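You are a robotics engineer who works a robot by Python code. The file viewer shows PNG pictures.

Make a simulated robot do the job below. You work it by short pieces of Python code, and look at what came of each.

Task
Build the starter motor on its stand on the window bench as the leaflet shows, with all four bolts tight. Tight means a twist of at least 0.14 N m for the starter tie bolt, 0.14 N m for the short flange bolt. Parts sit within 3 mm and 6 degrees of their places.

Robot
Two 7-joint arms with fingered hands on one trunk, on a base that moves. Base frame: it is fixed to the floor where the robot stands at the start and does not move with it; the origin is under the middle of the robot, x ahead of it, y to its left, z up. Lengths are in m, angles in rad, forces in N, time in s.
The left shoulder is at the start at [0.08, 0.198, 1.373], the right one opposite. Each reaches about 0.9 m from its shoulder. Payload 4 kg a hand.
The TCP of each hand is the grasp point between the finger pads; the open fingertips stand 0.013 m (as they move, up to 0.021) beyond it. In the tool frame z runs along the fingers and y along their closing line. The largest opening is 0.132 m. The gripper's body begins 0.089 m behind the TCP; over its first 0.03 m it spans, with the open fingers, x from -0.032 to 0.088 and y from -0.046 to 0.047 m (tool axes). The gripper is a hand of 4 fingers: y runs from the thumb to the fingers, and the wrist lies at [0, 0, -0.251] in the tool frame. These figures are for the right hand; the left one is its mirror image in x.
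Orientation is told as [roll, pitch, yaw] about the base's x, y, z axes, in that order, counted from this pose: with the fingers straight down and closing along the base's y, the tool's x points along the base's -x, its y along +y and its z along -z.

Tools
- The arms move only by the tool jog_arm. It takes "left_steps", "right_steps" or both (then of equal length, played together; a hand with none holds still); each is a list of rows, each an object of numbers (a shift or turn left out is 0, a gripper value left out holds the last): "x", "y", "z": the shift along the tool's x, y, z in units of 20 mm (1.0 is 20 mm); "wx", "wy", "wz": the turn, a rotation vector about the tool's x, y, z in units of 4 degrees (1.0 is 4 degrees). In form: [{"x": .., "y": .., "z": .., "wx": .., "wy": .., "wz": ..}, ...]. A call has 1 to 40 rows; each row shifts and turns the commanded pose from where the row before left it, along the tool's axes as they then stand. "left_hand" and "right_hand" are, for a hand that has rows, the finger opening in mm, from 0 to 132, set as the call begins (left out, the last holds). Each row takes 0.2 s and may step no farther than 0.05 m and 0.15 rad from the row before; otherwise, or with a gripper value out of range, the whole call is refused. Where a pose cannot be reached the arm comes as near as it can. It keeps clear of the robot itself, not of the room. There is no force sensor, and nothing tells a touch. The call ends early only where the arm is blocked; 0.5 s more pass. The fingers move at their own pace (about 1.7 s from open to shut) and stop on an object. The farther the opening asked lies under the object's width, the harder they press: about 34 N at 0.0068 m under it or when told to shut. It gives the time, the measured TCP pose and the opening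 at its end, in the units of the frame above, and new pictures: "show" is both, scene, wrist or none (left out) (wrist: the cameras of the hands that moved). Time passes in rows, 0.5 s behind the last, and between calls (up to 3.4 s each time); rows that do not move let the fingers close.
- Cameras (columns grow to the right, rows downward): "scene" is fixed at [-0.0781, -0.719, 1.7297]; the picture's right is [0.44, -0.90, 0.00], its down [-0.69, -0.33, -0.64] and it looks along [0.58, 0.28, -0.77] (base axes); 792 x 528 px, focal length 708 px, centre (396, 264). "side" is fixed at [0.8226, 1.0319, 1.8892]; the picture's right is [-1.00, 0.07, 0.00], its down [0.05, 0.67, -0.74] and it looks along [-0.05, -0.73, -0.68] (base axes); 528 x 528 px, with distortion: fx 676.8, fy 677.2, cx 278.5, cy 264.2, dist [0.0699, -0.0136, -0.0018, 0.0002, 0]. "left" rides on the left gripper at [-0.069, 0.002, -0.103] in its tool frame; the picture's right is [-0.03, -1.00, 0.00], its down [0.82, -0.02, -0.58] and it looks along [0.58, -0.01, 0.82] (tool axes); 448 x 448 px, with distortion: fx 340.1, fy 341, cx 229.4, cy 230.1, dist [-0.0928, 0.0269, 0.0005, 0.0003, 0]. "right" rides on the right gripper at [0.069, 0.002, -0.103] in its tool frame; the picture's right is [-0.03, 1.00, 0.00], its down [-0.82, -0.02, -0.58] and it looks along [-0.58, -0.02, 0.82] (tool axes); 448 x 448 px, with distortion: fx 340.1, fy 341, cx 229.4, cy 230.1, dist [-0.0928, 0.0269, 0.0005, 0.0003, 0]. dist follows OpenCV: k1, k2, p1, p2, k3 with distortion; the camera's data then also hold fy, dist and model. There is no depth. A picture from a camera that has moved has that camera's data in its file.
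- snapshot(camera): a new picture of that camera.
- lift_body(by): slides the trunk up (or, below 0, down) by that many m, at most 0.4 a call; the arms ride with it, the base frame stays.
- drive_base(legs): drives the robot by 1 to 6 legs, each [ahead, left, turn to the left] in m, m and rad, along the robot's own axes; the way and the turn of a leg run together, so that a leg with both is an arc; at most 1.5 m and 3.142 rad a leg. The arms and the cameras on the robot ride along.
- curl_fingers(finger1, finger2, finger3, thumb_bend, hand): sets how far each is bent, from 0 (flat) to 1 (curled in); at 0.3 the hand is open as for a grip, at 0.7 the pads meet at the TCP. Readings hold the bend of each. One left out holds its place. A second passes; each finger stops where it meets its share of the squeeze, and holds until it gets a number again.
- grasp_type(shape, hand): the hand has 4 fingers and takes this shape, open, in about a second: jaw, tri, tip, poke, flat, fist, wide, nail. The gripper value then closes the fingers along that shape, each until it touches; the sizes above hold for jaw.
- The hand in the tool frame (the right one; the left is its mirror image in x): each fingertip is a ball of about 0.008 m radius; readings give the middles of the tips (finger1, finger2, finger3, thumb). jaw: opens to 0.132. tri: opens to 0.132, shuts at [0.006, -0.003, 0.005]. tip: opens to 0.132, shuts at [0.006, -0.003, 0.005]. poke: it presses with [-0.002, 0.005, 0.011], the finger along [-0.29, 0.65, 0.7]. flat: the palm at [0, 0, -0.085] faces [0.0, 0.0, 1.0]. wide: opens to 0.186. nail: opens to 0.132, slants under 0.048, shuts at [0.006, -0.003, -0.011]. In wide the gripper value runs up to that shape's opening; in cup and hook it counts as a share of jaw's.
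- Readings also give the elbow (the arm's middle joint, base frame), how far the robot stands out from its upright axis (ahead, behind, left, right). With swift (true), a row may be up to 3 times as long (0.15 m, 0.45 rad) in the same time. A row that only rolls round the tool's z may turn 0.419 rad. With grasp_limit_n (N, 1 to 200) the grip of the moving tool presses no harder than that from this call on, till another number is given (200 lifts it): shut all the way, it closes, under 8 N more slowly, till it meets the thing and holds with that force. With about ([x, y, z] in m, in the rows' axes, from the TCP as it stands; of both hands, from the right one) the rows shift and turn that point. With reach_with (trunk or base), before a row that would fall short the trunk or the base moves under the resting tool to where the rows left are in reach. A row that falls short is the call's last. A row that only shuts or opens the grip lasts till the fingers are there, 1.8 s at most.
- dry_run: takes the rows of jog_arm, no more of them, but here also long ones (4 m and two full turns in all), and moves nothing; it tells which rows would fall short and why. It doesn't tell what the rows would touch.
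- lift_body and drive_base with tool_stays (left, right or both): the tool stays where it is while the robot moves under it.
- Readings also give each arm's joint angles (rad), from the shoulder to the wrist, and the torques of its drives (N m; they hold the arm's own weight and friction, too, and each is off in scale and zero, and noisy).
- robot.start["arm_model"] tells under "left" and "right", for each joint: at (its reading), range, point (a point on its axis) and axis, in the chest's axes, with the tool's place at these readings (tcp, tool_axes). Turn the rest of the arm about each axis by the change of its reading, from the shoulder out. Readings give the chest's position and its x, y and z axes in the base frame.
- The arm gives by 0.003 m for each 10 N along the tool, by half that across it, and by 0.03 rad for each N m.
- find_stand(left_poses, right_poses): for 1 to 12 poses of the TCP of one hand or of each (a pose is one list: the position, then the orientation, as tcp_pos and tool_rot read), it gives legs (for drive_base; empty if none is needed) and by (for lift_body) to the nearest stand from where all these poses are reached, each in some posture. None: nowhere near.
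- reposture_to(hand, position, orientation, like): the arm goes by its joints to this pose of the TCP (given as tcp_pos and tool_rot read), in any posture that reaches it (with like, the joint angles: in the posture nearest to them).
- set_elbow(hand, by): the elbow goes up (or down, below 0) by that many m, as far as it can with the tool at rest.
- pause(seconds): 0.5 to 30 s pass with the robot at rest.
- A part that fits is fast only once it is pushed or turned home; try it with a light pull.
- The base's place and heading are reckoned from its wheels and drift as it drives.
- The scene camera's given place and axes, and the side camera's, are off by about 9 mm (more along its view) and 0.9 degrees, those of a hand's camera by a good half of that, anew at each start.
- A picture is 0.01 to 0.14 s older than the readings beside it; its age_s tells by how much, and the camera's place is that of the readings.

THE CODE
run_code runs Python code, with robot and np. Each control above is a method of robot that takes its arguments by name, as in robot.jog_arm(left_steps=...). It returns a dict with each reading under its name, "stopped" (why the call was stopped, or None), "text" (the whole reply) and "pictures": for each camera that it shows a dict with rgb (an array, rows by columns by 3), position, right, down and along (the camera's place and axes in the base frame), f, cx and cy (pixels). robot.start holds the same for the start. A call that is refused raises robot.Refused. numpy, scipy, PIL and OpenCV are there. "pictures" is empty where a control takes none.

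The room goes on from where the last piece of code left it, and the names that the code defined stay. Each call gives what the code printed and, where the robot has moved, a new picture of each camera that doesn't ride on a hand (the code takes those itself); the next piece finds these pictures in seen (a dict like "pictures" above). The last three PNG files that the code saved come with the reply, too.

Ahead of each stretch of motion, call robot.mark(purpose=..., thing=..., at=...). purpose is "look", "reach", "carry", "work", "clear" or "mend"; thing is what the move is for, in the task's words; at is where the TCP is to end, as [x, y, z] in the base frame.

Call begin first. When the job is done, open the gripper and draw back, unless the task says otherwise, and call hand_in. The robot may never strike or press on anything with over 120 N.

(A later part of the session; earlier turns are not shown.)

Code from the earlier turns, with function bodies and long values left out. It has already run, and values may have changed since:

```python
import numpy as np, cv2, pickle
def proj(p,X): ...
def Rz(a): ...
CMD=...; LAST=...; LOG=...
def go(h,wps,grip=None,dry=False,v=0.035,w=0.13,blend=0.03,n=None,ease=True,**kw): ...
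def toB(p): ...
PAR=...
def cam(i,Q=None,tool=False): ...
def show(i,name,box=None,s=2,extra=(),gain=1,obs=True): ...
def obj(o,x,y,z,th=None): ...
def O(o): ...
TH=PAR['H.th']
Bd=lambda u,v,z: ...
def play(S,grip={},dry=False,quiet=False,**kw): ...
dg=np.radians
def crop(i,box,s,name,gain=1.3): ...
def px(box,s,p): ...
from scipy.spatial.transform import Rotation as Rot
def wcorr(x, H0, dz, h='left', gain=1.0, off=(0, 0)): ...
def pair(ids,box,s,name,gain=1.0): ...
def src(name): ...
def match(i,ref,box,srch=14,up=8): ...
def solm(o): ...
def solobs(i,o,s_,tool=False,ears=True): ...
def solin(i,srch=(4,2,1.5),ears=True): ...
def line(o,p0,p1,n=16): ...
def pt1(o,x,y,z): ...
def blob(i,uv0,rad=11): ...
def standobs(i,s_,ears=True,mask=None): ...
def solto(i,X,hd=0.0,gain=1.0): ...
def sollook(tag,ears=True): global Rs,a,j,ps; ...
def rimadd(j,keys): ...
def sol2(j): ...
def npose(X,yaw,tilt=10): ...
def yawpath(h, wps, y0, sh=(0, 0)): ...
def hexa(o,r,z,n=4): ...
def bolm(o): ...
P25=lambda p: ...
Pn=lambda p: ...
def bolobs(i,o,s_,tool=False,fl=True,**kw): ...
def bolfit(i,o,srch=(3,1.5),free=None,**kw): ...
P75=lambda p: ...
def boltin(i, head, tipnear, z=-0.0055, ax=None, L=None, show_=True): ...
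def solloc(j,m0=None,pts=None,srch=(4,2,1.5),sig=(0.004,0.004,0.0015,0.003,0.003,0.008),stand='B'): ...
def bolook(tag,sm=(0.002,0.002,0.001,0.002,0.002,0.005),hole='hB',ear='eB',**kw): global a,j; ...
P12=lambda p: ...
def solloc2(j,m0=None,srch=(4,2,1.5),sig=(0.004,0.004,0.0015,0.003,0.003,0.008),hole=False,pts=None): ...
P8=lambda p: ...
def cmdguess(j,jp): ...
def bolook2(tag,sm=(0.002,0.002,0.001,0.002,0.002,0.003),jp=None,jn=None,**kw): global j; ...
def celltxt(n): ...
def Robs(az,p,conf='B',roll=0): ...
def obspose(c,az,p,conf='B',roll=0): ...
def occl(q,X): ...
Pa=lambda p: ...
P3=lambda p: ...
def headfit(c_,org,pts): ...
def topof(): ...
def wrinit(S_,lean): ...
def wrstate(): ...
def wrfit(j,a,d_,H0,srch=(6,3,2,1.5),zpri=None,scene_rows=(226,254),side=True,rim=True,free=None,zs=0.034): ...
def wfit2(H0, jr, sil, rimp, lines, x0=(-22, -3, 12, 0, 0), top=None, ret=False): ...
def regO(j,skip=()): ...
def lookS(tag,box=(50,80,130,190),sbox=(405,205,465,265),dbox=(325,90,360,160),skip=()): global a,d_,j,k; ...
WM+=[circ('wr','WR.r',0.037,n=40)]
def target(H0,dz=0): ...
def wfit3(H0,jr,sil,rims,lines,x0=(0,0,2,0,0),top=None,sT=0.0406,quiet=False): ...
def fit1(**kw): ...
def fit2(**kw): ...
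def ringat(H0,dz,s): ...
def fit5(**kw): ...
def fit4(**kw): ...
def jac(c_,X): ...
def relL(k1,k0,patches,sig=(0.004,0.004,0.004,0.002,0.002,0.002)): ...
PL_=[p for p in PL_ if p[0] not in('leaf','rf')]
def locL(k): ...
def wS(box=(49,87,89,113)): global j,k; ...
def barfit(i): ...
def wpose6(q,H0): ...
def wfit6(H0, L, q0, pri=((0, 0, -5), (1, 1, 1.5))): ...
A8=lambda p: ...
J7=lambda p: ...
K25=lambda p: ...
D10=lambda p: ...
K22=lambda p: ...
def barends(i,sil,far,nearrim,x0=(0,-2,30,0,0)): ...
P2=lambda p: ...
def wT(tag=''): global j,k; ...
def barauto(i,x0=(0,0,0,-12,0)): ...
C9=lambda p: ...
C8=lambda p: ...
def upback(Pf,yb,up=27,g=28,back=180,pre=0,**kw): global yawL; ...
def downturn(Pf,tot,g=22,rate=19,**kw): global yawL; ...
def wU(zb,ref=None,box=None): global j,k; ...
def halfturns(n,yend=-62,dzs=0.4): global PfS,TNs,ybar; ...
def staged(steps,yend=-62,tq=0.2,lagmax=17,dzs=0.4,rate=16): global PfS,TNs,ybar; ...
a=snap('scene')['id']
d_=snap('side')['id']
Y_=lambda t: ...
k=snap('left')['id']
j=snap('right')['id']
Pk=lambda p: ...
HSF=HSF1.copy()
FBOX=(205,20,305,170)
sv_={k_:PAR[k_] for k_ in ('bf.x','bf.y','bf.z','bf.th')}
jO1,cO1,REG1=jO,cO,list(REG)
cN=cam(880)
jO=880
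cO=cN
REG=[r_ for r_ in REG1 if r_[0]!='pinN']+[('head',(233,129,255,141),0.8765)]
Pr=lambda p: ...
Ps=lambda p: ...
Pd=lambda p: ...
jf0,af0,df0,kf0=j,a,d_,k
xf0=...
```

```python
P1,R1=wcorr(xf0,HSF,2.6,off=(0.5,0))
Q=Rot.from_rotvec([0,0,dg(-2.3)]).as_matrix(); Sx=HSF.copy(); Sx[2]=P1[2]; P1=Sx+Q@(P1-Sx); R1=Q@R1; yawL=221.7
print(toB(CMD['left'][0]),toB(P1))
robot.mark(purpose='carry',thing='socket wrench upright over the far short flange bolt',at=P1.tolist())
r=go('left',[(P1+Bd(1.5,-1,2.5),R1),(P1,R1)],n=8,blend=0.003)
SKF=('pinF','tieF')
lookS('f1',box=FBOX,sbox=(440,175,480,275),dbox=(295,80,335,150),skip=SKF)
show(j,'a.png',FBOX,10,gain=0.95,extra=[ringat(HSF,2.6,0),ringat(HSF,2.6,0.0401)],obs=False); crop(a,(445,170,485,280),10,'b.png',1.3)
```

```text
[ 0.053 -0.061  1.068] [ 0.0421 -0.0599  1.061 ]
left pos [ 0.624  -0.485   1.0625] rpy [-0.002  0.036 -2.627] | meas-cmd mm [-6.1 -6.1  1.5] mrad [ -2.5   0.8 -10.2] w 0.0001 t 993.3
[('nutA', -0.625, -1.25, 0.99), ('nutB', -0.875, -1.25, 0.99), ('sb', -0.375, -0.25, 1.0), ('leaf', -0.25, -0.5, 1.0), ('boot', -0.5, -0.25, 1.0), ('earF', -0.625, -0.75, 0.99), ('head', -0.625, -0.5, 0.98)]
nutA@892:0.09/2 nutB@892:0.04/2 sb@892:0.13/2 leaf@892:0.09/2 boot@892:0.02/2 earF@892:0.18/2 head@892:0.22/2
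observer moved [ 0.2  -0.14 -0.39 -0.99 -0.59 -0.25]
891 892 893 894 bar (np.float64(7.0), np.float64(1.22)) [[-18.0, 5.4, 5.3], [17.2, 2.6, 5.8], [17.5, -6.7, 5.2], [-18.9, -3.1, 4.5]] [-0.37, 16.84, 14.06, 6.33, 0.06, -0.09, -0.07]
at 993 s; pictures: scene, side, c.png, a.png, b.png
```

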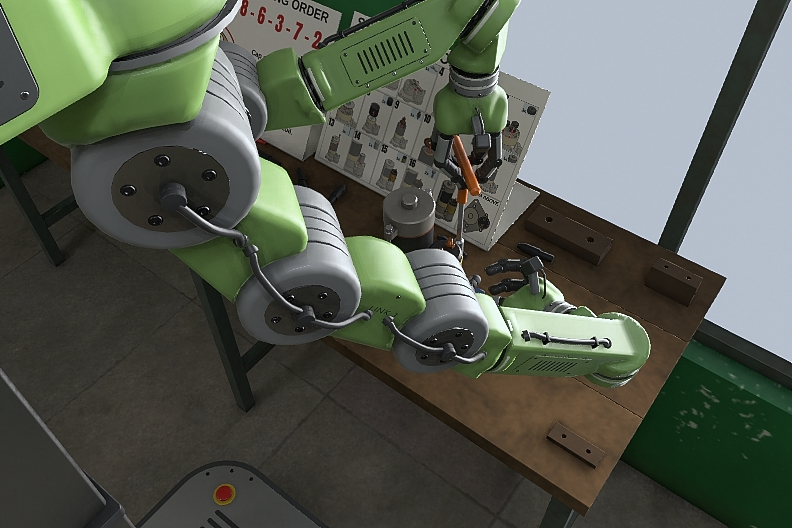

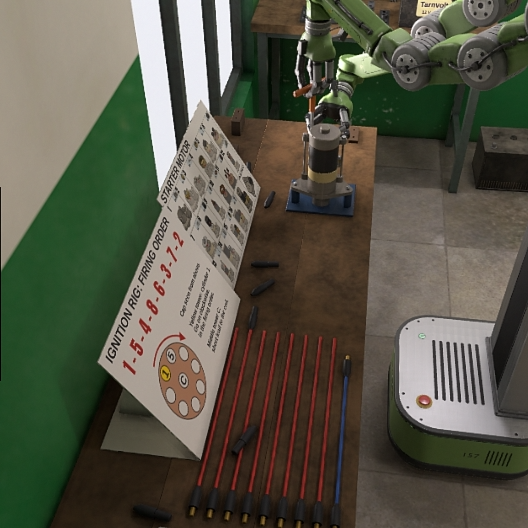

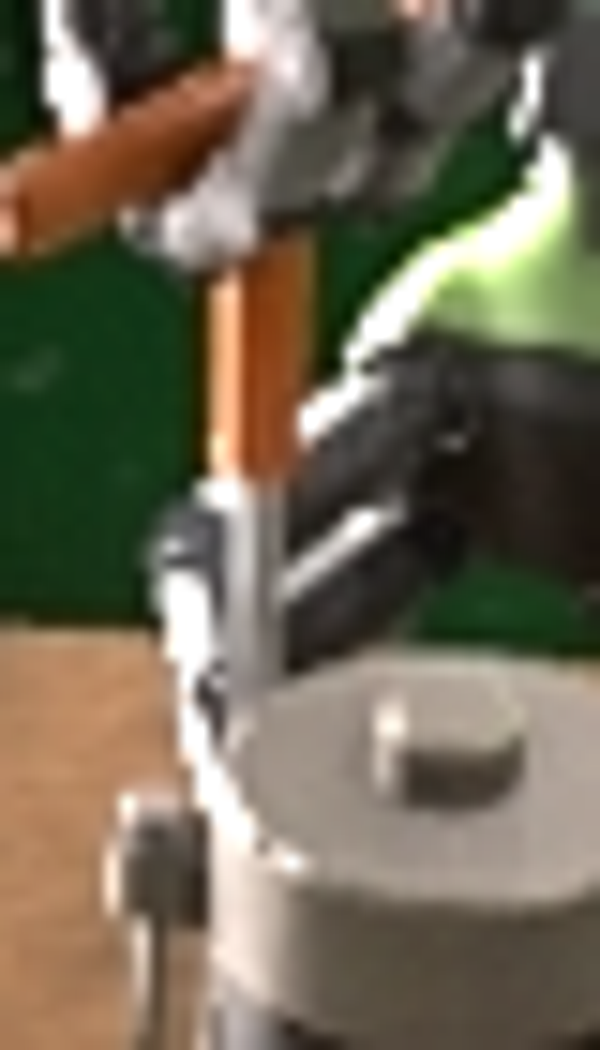

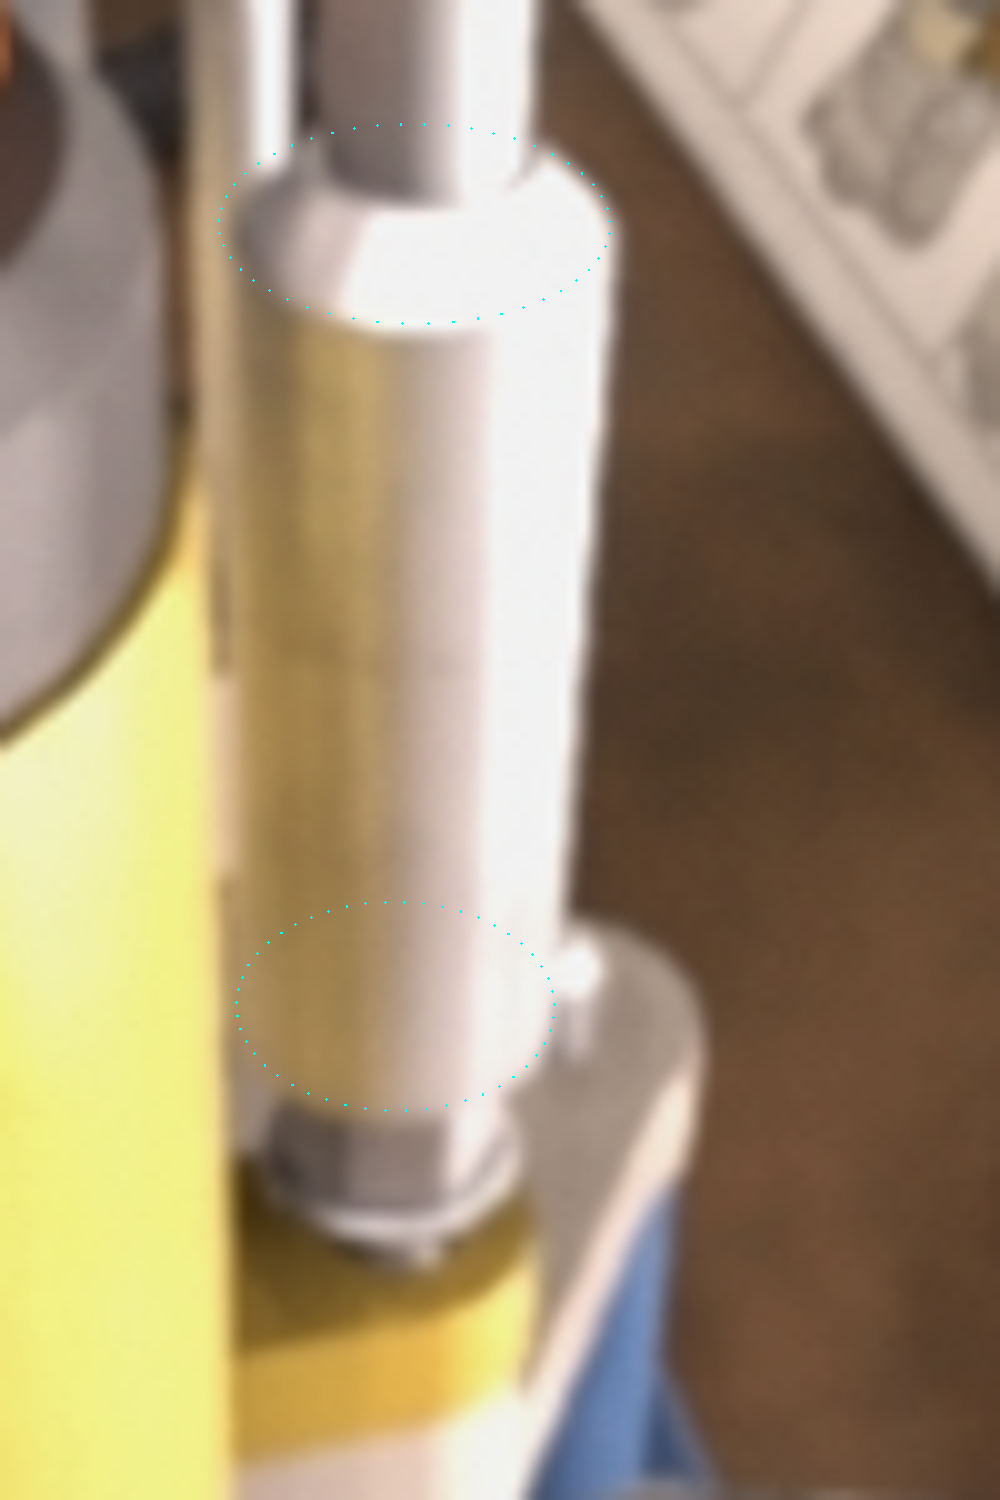

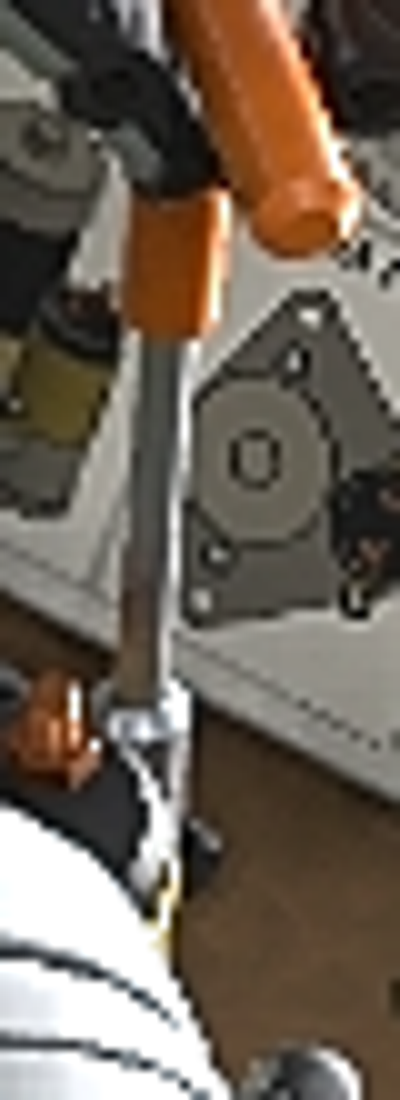

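```python
jf1,af1,df1,kf1=j,a,d_,k
def subedge(i,p,nrm,half=2.5,along=1.0):
    # strongest colour gradient along nrm through p (pixel coords)
    from scipy.ndimage import map_coordinates
    im=LOG[i]['rgb'].astype(float); nrm=np.array(nrm,float); nrm/=np.linalg.norm(nrm); t=np.array([-nrm[1],nrm[0]]); s=np.arange(-half-1,half+1.01,0.05)
    prof=np.mean([np.stack([map_coordinates(im[...,c_],[p[1]+s*nrm[1]+e*t[1],p[0]+s*nrm[0]+e*t[0]],order=3,mode='nearest') for c_ in range(3)],1) for e in np.linspace(-along,along,5)],0)
    g=np.linalg.norm(prof[20:]-prof[:-20],axis=1); ss=(s[20:]+s[:-20])/2; m=np.abs(ss)<=half; i0=np.argmax(g*m)
    w=np.clip(g-0.7*g[i0],0,None)*(np.abs(ss-ss[i0])<1.5); e=(w@ss)/w.sum(); return np.array(p)+e*nrm,round(e,2),round(g[i0])
def refine(i,L,nrm,**kw):
    out=[subedge(i,Pr(p),n_,**kw) for p,n_ in zip(L,nrm if isinstance(nrm,list) else [nrm]*len(L))]; print([(float(o[1]),o[2]) for o in out]); return [o[0] for o in out]
def fitF(j,sl,sr,rb,rt,lines,x0,topz=12.0,**kw):
    cb=np.mean([rb[0],rb[-1]],0)-[0,90]; ct_=np.array([rt[-1][0],rt[-1][1]-110]); nn=lambda L,c_:[((p[0]-c_[0])*0.45,p[1]-c_[1]) for p in L]
    SLp=refine(j,sl,(1,0),along=3,half=1.2); SRp=refine(j,sr,(1,0.07),along=3,half=1.5); RB=refine(j,rb,nn(rb,cb),half=1.5); RT=refine(j,rt,nn(rt,ct_),half=1.5)
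    return wfit3(HSF,j,[(-1,p) for p in SLp]+[(1,p) for p in SRp],[(0,p,0.35) for p in RB]+[(1,p,0.3) for p in RT],lines,x0=x0,top=(LOG[j-1]['cmd'][0]+Bd(-4.5,-8,topz),(3,3,1.0)),sT=0.0401,**kw)
LN0=[(af0,0.124,Ps((222,238)),True,1),(af0,0.15,Ps((228,140)),False,1),(af0,0.08,Ps((205,480)),False,1),(af0,0.03,Ps((192,720)),False,1),(af0,0.0,Ps((185,832)),True,0.7),(df0,0.124,Pd((198,412)),True,0.5),(df0,0.15,Pd((199,280)),False,0.5)]
xf0b=fitF(jf0,[(452,200),(435,500),(413,880)],[(835,350),(800,620),(757,930)],[(440,985),(500,1018),(600,1033),(690,1015),(735,988)],[(472,100),(530,135),(610,160),(700,165)],LN0,(7,-6,10,1,1))
LN1=[(a,0.124,Ps((172,305)),True,1),(a,0.15,Ps((178,225)),False,1),(a,0.08,Ps((155,540)),False,1),(d_,0.124,Pd((259,452)),True,0.5),(d_,0.15,Pd((262,330)),False,0.5)]
xf1=fitF(j,[(226,400),(233,600),(238,800)],[(613,330),(592,600),(567,880)],[(300,1098),(350,1115),(400,1119),(530,1068)],[(290,302),(360,327),(430,333)],LN1,(0,0,2,0,0))
show(j,'a.png',(220,100,275,155),18,gain=0.95,extra=WM+[hexa('bf',0.00577,0)],obs=False); show(j,'b.png',(220,25,275,70),18,gain=0.95,extra=WM,obs=False); show(a,'c.png',(445,185,480,260),14,gain=1.3,extra=WM,obs=False)
print('socket bottom jac',np.round(jac(cam(j),HSF),2).tolist(),'top',np.round(jac(cam(j),HSF+[0,0,0.04]),2).tolist())
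```

```text
[(-0.35, 54), (-0.28, 82), (0.18, 82)]
[(-0.48, 90), (-0.38, 131), (-0.45, 124)]
[(-0.3, 44), (-0.23, 46), (1.62, 13), (0.08, 81), (-0.27, 110)]
[(1.27, 51), (0.0, 55), (-0.14, 91), (-0.22, 59)]
socket rel head [ 7.13 -6.78 10.32] lean [1.16 1.68] sd [0.11 0.25 0.18 0.18 0.16] chi2 38.6
res [-1.1  0.2  0.8 -0.  -0.6  0.2  1.1  2.2 -2.4  1.3  0.6 -3.   1.   0.   0.1  0.  -1.  -0.4  0.3  2.   1.7 -0.  -1.4 -0.1 -1.5 -0.1  0.2  0.5] 
top-reading [10.7 -1.5 18. ] top-cmd [ 6.  -8.6 19.6]
[(1.1, 29), (-1.01, 24), (0.12, 38)]
[(-0.28, 139), (-0.46, 145), (-0.09, 138)]
[(0.37, 33), (0.37, 30), (0.3, 28), (0.37, 72)]
[(-0.15, 47), (0.0, 89), (0.05, 76)]
socket rel head [-0.35 -0.89  2.65] lean [0.73 0.04] sd [0.12 0.32 0.23 0.22 0.17] chi2 25.6
res [-2.4  2.8 -2.1  0.9  0.9 -0.  -0.3 -0.2  0.2  0.4  0.8 -0.4 -0.3 -0.1 -0.4 -0.7  1.8  0.1 -0.6  0.1  0.5 -0.1  0. ] 
top-reading [ 1.8 -1.  10.5] top-cmd [-2.9 -8.2 12. ]
socket bottom jac [[1.88, -0.59, 0.04], [-0.38, -1.25, -1.57]] top [[2.31, -0.73, 0.06], [-0.37, -1.2, -2.32]]
at 993 s; pictures: a.png, b.png, c.png
```

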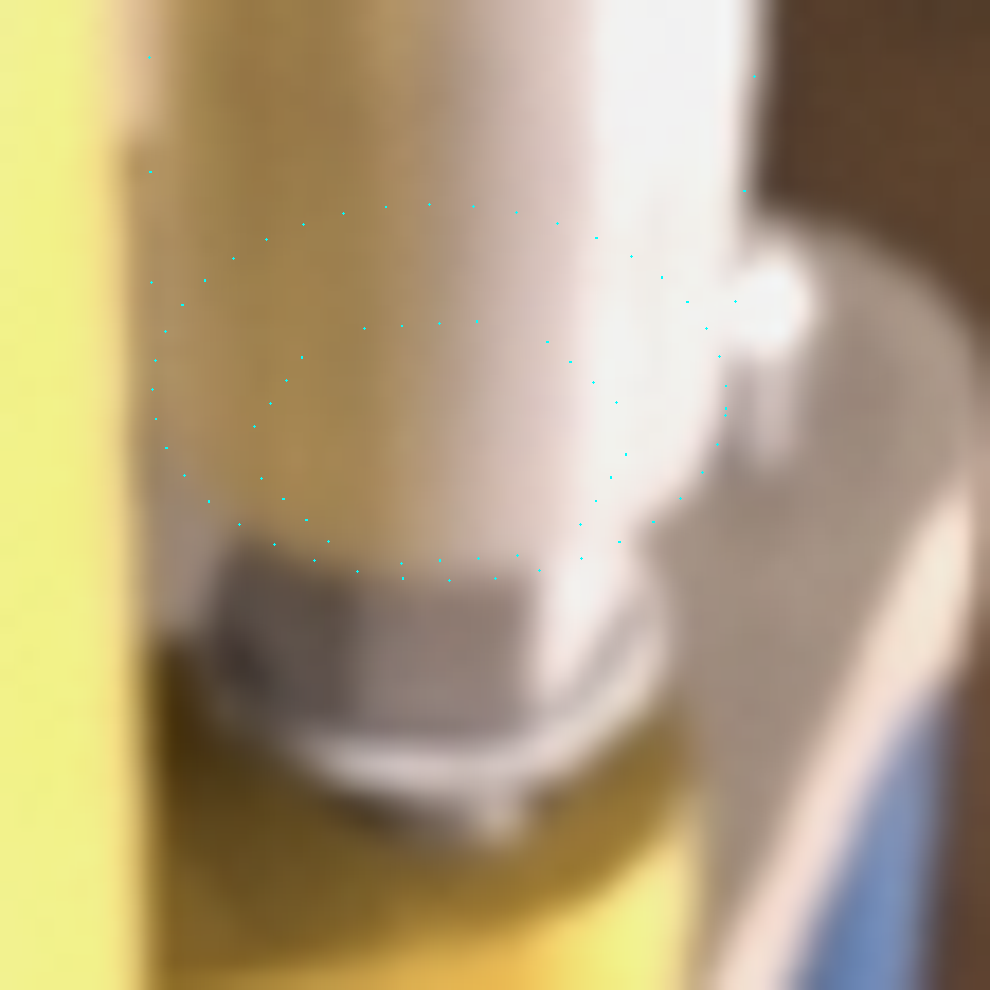

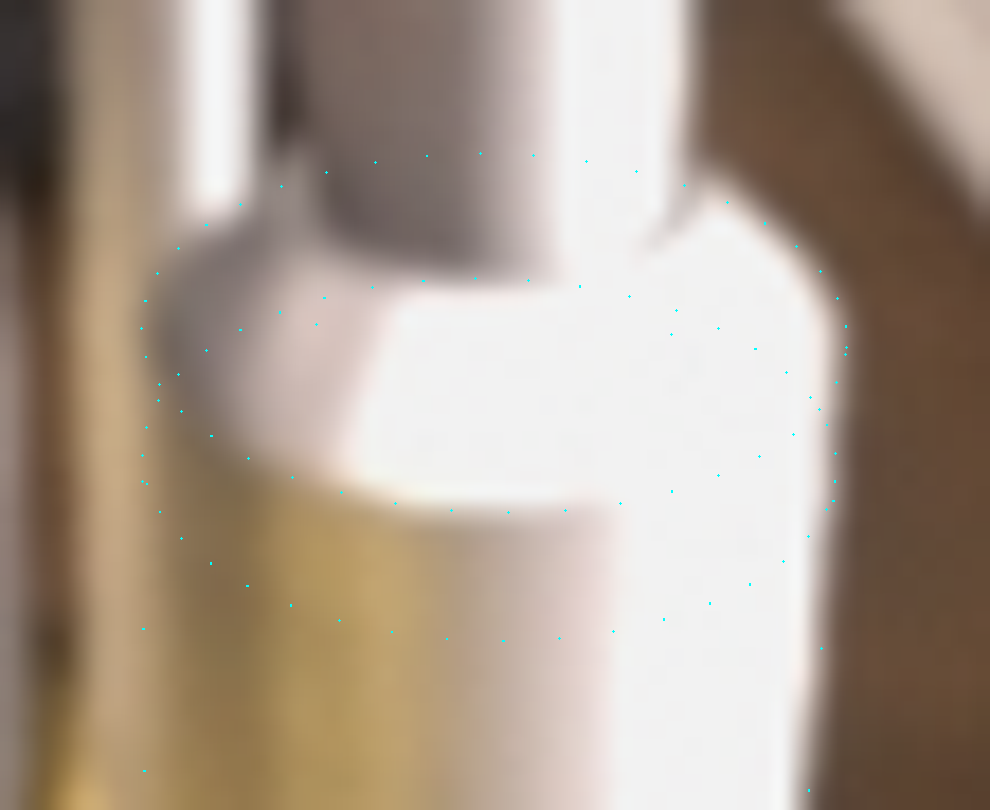

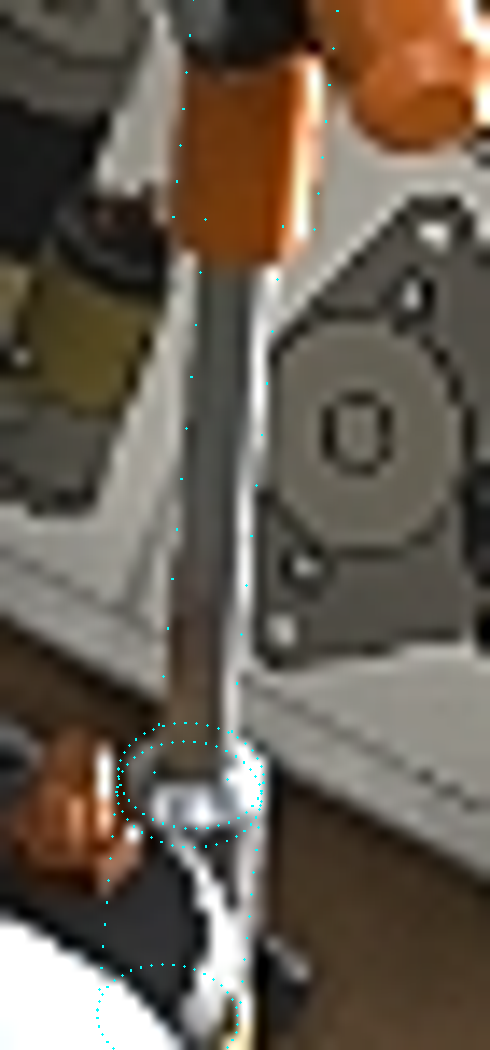

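```python
P0,R1=CMD['left']; robot.mark(purpose='work',thing='seat the socket on the far short flange bolt',at=(P0+Bd(0.3,0.8,-9)).tolist())
play({'left':[(P0+Bd(0.3,0.8,-1.5)*f,R1) for f in (0.35,0.75,1.0)]})
lookS('f2',box=FBOX,sbox=(440,175,480,275),dbox=(295,80,335,150),skip=SKF)
show(j,'a.png',FBOX,10,gain=0.95,extra=[ringat(HSF,1.1,0),ringat(HSF,1.1,0.0401)],obs=False); crop(a,(445,170,485,280),10,'b.png',1.3)
print('top',match(j,jf1,(226,32,270,58),8),'scene',match(a,af1,(455,194,470,207),5),'bar',match(k,kf1,(160,24,240,60),8))
crop(k,(0,0,448,448),2,'c.png')
```

```text
left pos [ 0.624  -0.4825  1.0617] rpy [-0.002  0.036 -2.627] | meas-cmd mm [-6.5 -4.3  2.2] mrad [ -2.5   0.8 -10.2] w 0.0001 t 994.1
[('nutA', -0.875, -1.375, 0.99), ('nutB', -1.0, -1.5, 0.99), ('sb', -0.5, -0.25, 1.0), ('leaf', -0.375, -0.5, 1.0), ('boot', -0.625, -0.25, 1.0), ('earF', -0.75, -1.0, 0.98), ('head', -0.875, -0.625, 0.98)]
nutA@896:0.06/2 nutB@896:0.11/2 sb@896:0.15/2 leaf@896:0.13/2 boot@896:0.04/2 earF@896:0.26/2 head@896:0.28/2
observer moved [ 0.23 -0.26 -0.43 -0.53 -0.84 -0.23]
895 896 897 898 bar (np.float64(7.0), np.float64(1.08)) [[-18.0, 5.4, 5.3], [17.2, 2.6, 5.8], [17.5, -6.7, 5.2], [-18.9, -3.1, 4.5]] [-0.42, 16.85, 14.31, 6.44, -0.03, -0.01, -0.07]
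top (-1.75, 1.125, 0.97) scene (-1.125, 0.625, 0.88) bar (-0.75, -0.25, 0.96)
at 994 s; pictures: scene, side, a.png, b.png, c.png
```

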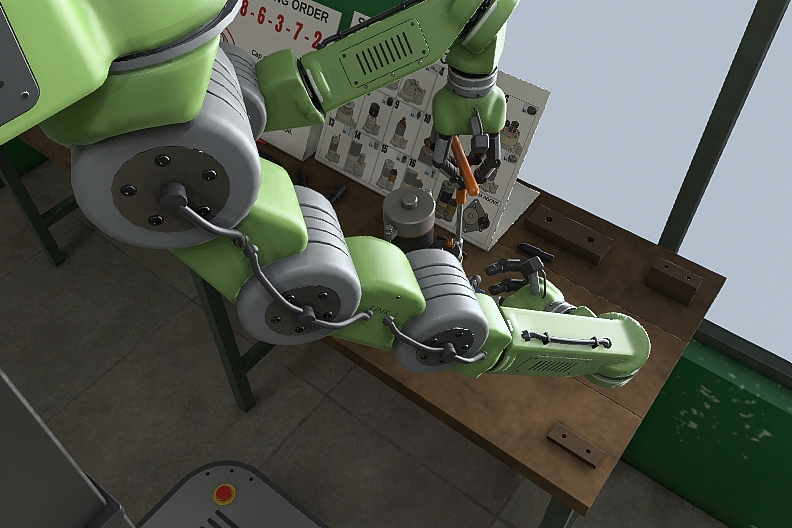

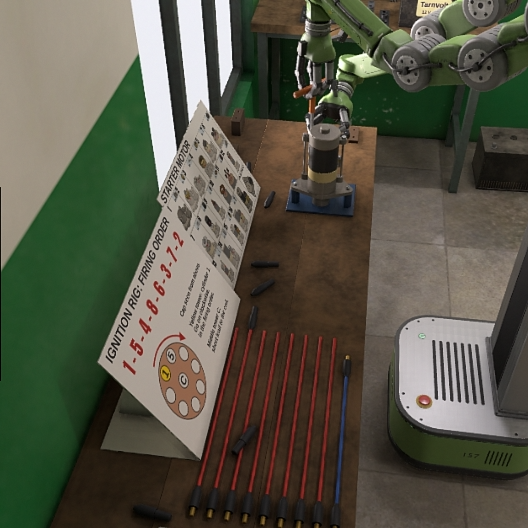

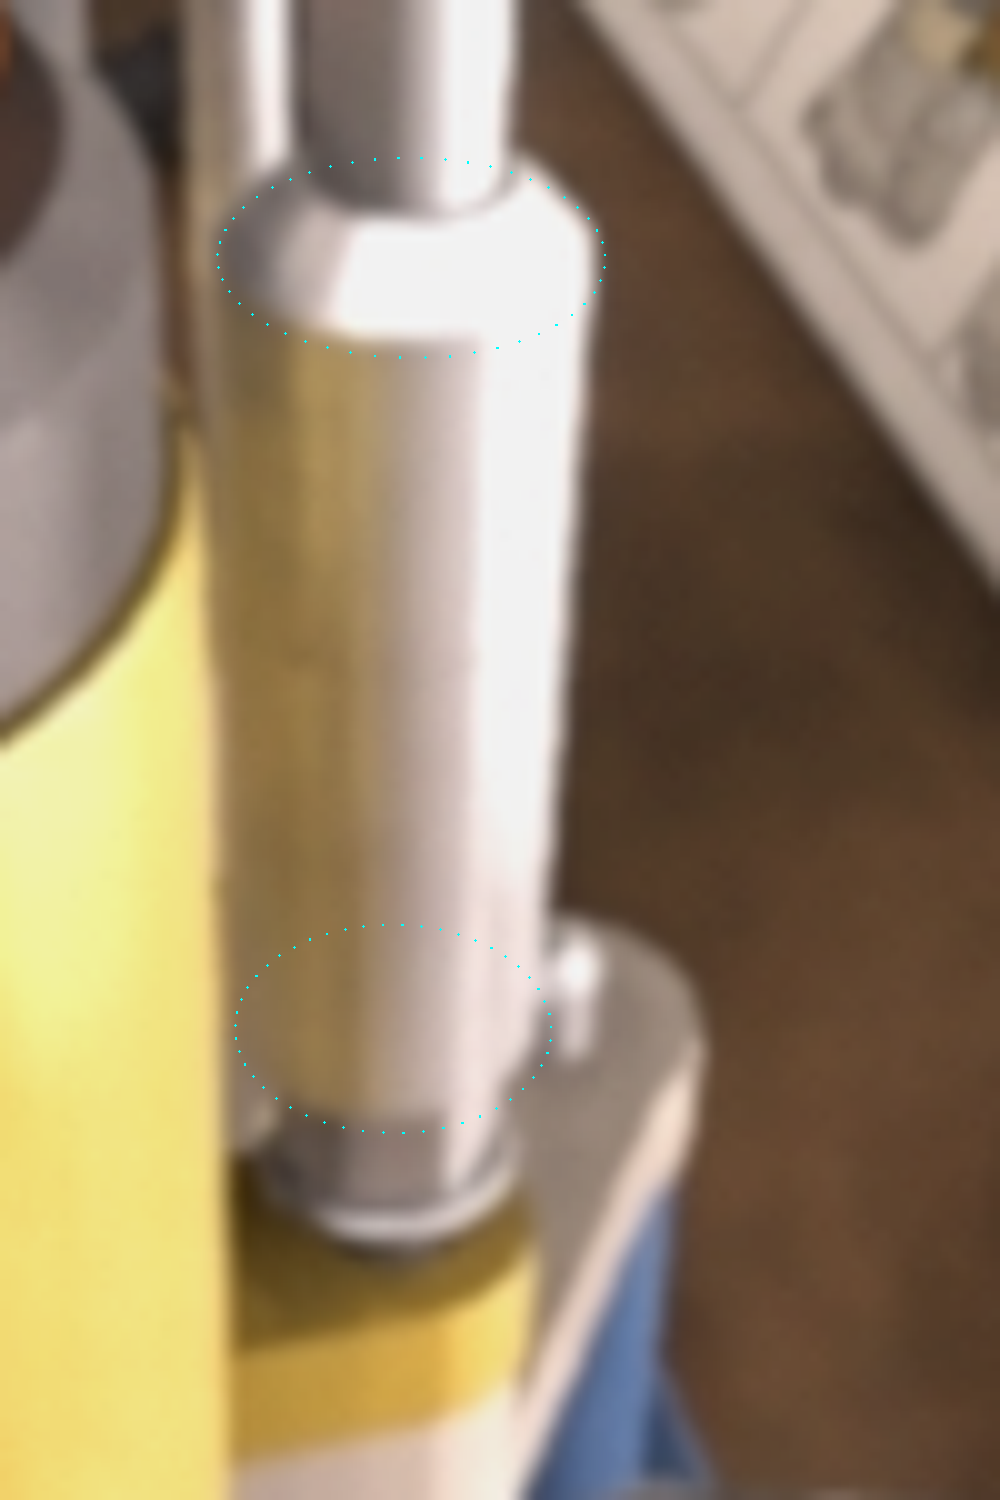

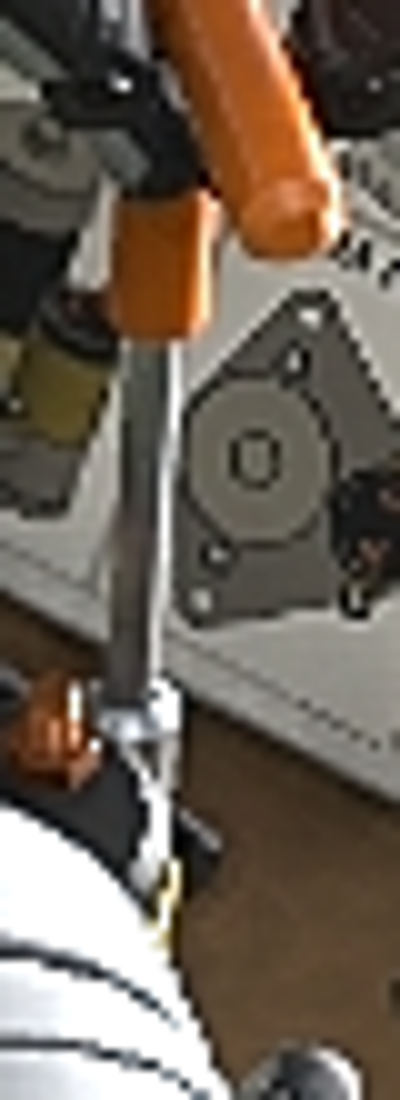

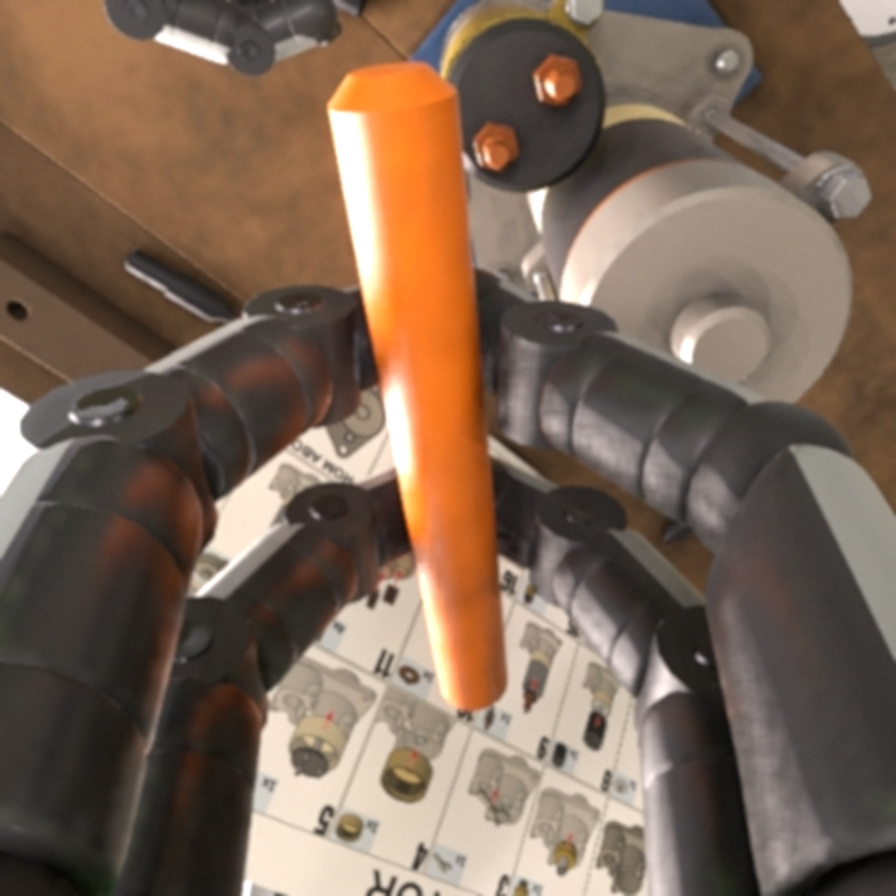

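```python
jf2,af2,df2,kf2=j,a,d_,k
for kk in (792,796,800):
    print(kk,'cmd',np.round(Rz(-TH)@(LOG[kk]['cmd'][0]-LOG[788]['cmd'][0])*1000,2),'read',np.round(Rz(-TH)@(LOG[kk]['read'][0]-LOG[788]['read'][0])*1000,2)); relL(kk,788,PL_)
PLF=[('nutA',(234,58,262,88),0.94),('nutB',(264,26,294,56),0.94),('bn',(280,10,302,22),0.876),('pin',(352,20,374,42),0.832),('tieN',(405,80,438,112),0.98),('boot',(58,120,90,146),0.766),('hole',(10,140,24,165),0.785),('boss',(335,145,388,190),1.004),('leaf',(135,340,175,395),0.87),('leaf2',(230,365,275,415),0.88),('leaf3',(150,400,190,432),0.91)]
print('far: cmd',np.round(Rz(-TH)@(LOG[kf2]['cmd'][0]-LOG[kf1]['cmd'][0])*1000,2),'read',np.round(Rz(-TH)@(LOG[kf2]['read'][0]-LOG[kf1]['read'][0])*1000,2)); relL(kf1,kf2,PLF)
LN2=[(a,0.124,Ps((161,309)),True,1),(a,0.15,Ps((167,229)),False,1),(a,0.08,Ps((144,540)),False,1)]
xf2=fitF(j,[],[(592,330),(572,600),(549,880)],[(300,1103),(350,1116),(400,1117),(515,1062)],[(275,312),(345,337),(415,343)],LN2,(0,0,2,0,0))
print(LAST['text'][-900:])
```

```text
Traceback (most recent call last):
  File "code638", line 3, in <module>
    print(kk,'cmd',np.round(Rz(-TH)@(LOG[kk]['cmd'][0]-LOG[788]['cmd'][0])*1000,2),'read',np.round(Rz(-TH)@(LOG[kk]['read'][0]-LOG[788]['read'][0])*1000,2)); relL(kk,788,PL_)
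                                                                                                            ~~~~~~~~~~~~~~~^^^
KeyError: 0
at 994 s; pictures: none, as the robot has not moved
```

```python
print(type(LOG[788]['read']), list(LOG[788]['read'].keys())[:30])
rdp=lambda i:np.array(LOG[i]['read']['left_tcp_pos'])
for kk in (792,796,800):
    print(kk,'cmd',np.round(Rz(-TH)@(LOG[kk]['cmd'][0]-LOG[788]['cmd'][0])*1000,2),'read',np.round(Rz(-TH)@(rdp(kk)-rdp(788))*1000,2),LOG[kk]['read']['left_joint angles']); relL(kk,788,PL_)
PLF=[('nutA',(234,58,262,88),0.94),('nutB',(264,26,294,56),0.94),('bn',(280,10,302,22),0.876),('pin',(352,20,374,42),0.832),('tieN',(405,80,438,112),0.98),('boot',(58,120,90,146),0.766),('hole',(10,140,24,165),0.785),('boss',(335,145,388,190),1.004),('leaf',(135,340,175,395),0.87),('leaf2',(230,365,275,415),0.88),('leaf3',(150,400,190,432),0.91)]
print('far: cmd',np.round(Rz(-TH)@(LOG[kf2]['cmd'][0]-LOG[kf1]['cmd'][0])*1000,2),LOG[kf1]['read']['left_joint angles'],LOG[kf2]['read']['left_joint angles']); relL(kf1,kf2,PLF)
LN2=[(a,0.124,Ps((161,309)),True,1),(a,0.15,Ps((167,229)),False,1),(a,0.08,Ps((144,540)),False,1)]
xf2=fitF(j,[(216,250)],[(592,330),(572,600),(549,880)],[(300,1103),(350,1116),(400,1117),(515,1062)],[(275,312),(345,337),(415,343)],LN2,(0,0,2,0,0))
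```

```text
<class 'dict'> ['stopped', 't', 'left_tcp_pos', 'left_tool_rot', 'left_grip_width', 'left_shape', 'left_bend', 'left_fingertips', 'left_joint angles', 'left_joint torques', 'left_elbow', 'right_tcp_pos', 'right_tool_rot', 'right_grip_width', 'right_shape', 'right_bend', 'right_fingertips', 'right_joint angles', 'right_joint torques', 'right_elbow', 'trunk travel left (down, up)', 'robot x, y, heading', 'stands out', 'chest position', 'chest axes', "left joints allow a turn about the tool's z of", "right joints allow a turn about the tool's z of", 'stopped in row 9 (right hand)', 'stopped in row 17 (left hand)', 'stopped in row 18 (left hand)']
792 cmd [-1.7 -1.7 -1.1] read [-1.37 -2.56 -0.8 ] [-0.791, 0.302, 0.941, 0.695, 2.093, 2.536, 2.498]
sbB@792:0.36/2 sbA@792:0.19/2 nut@792:0.03/2 pin@792:0.05/2 stop@792:0.34/2 leaf2@792:0.05/2 boot@792:0.14/2 lead@792:0.50/2
hand moved [-2.41 -1.99 -1.71] rot mrad [ 1.3  0.6 -1.5] socket moved [-2.52 -1.76 -1.71]
796 cmd [-1.4 -1.4 -3.3] read [-1.43 -0.94 -3.6 ] [-0.789, 0.302, 0.935, 0.698, 2.096, 2.532, 2.499]
sbB@796:0.28/2 sbA@796:0.21/2 nut@796:0.14/2 pin@796:0.25/2 stop@796:0.35/2 leaf2@796:0.22/2 boot@796:0.24/2 lead@796:0.62/2
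hand moved [-1.85 -1.42 -3.  ] rot mrad [ 1.4  0.5 -1. ] socket moved [-1.93 -1.16 -3.  ]
800 cmd [-1.4 -1.4 -5.8] read [-3.03 -2.01 -6.2 ] [-0.791, 0.297, 0.929, 0.707, 2.101, 2.524, 2.506]
sbB@800:0.37/2 sbA@800:0.28/2 nut@800:0.20/2 pin@800:0.18/2 stop@800:0.52/2 leaf2@800:0.36/2 boot@800:0.30/2 lead@800:1.37/2
hand moved [-2.78 -1.46 -5.86] rot mrad [ 1.7 -0.2 -1.6] socket moved [-2.75 -1.16 -5.86]
far: cmd [ 0.3  0.8 -1.5] [-0.702, 0.766, 0.194, 0.962, 2.142, 2.471, 2.018] [-0.7, 0.757, 0.197, 0.97, 2.14, 2.473, 2.012]
nutA@891:0.26/2 nutB@891:0.09/2 bn@891:0.42/2 pin@891:0.13/2 tieN@891:0.09/2 boot@891:0.19/2 hole@891:0.15/2 boss@891:0.10/2 leaf@891:0.29/2 leaf2@891:0.09/2 leaf3@891:0.25/2
hand moved [ 0.14 -2.06  1.49] rot mrad [ 0.9 -0.7 -0.4] socket moved [ 0.26 -1.91  1.49]
[(0.1, 32)]
[(-0.4, 131), (-0.31, 130), (-0.02, 127)]
[(-0.11, 21), (0.27, 18), (-0.02, 26), (0.47, 70)]
[(-0.43, 35), (-0.2, 86), (-0.32, 72)]
socket rel head [-0.48  0.95  1.32] lean [0.81 0.03] sd [0.14 0.32 0.24 0.25 0.17] chi2 10.1
res [-1.2  1.5  0.6 -0.4  0.4 -0.7  0.3 -0.   1.  -0.6 -0.2 -0.1 -0.  -0.6  1.7  0.5  0.3  0.2] 
top-reading [ 2.4 -1.7 10. ] top-cmd [-3.1 -7.2 12.2]
at 994 s; pictures: none, as the robot has not moved
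```

```python
P0,R1=CMD['left']
play({'left':[(P0+Bd(*d),R1) for d in ((0.2,-0.45,-0.4),(0.3,-0.6,-1.0),(0.3,-0.6,-1.6),(0.3,-0.6,-2.1),(0.3,-0.6,-2.6))]})
lookS('f3',box=FBOX,sbox=(440,175,480,275),dbox=(295,80,335,150),skip=SKF+('head',))
show(j,'a.png',FBOX,10,gain=0.95,extra=[ringat(HSF,-1.3,0),ringat(HSF,-1.3,0.0401)],obs=False); crop(a,(445,170,485,280),10,'b.png',1.3)
print('top',match(j,jf2,(226,32,268,58),9),'scene',match(a,af2,(454,194,469,207),5),'bar',match(k,kf2,(166,28,228,60),8))
relL(k,kf2,PLF); pair([kf2,k],(120,0,330,380),2.5,'c.png',1.0)
```

```text
left pos [ 0.6248 -0.4827  1.058 ] rpy [-0.002  0.035 -2.628] | meas-cmd mm [-5.9 -3.8  1.1] mrad [ -3.    1.6 -11.2] w 0.0001 t 995.4
[('nutA', -0.625, -1.25, 0.99), ('nutB', -0.75, -1.375, 0.99), ('sb', -0.375, -0.25, 0.99), ('leaf', -0.25, -0.5, 1.0), ('boot', -0.5, -0.25, 1.0), ('earF', -0.625, -0.75, 0.99)]
nutA@900:0.05/2 nutB@900:0.09/2 sb@900:0.13/2 leaf@900:0.10/2 boot@900:0.05/2 earF@900:0.17/2
observer moved [ 0.16 -0.17 -0.4  -0.81 -0.68 -0.14]
899 900 901 902 bar (np.float64(6.4), np.float64(1.04)) [[-18.0, 5.4, 5.3], [17.2, 2.6, 5.8], [17.5, -6.7, 5.2], [-18.9, -3.1, 4.5]] [-0.52, 17.41, 14.02, 6.4, 0.06, -0.13, 0.01]
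top (1.0, 9.0, 0.94) scene (0.625, -0.25, 0.87) bar (0.75, -0.125, 0.98)
nutA@899:0.01/2 nutB@899:0.22/2 bn@899:0.22/2 pin@899:0.21/2 tieN@899:0.34/2 boot@899:0.57/2 hole@899:0.10/2 boss@899:0.71/2 leaf@899:0.41/2 leaf2@899:0.14/2 leaf3@899:0.60/2
hand moved [ 0.81 -0.34 -4.46] rot mrad [-1.3  0.9 -0.8] socket moved [ 0.65 -0.58 -4.46]
at 995 s; pictures: scene, side, a.png, b.png, c.png
```

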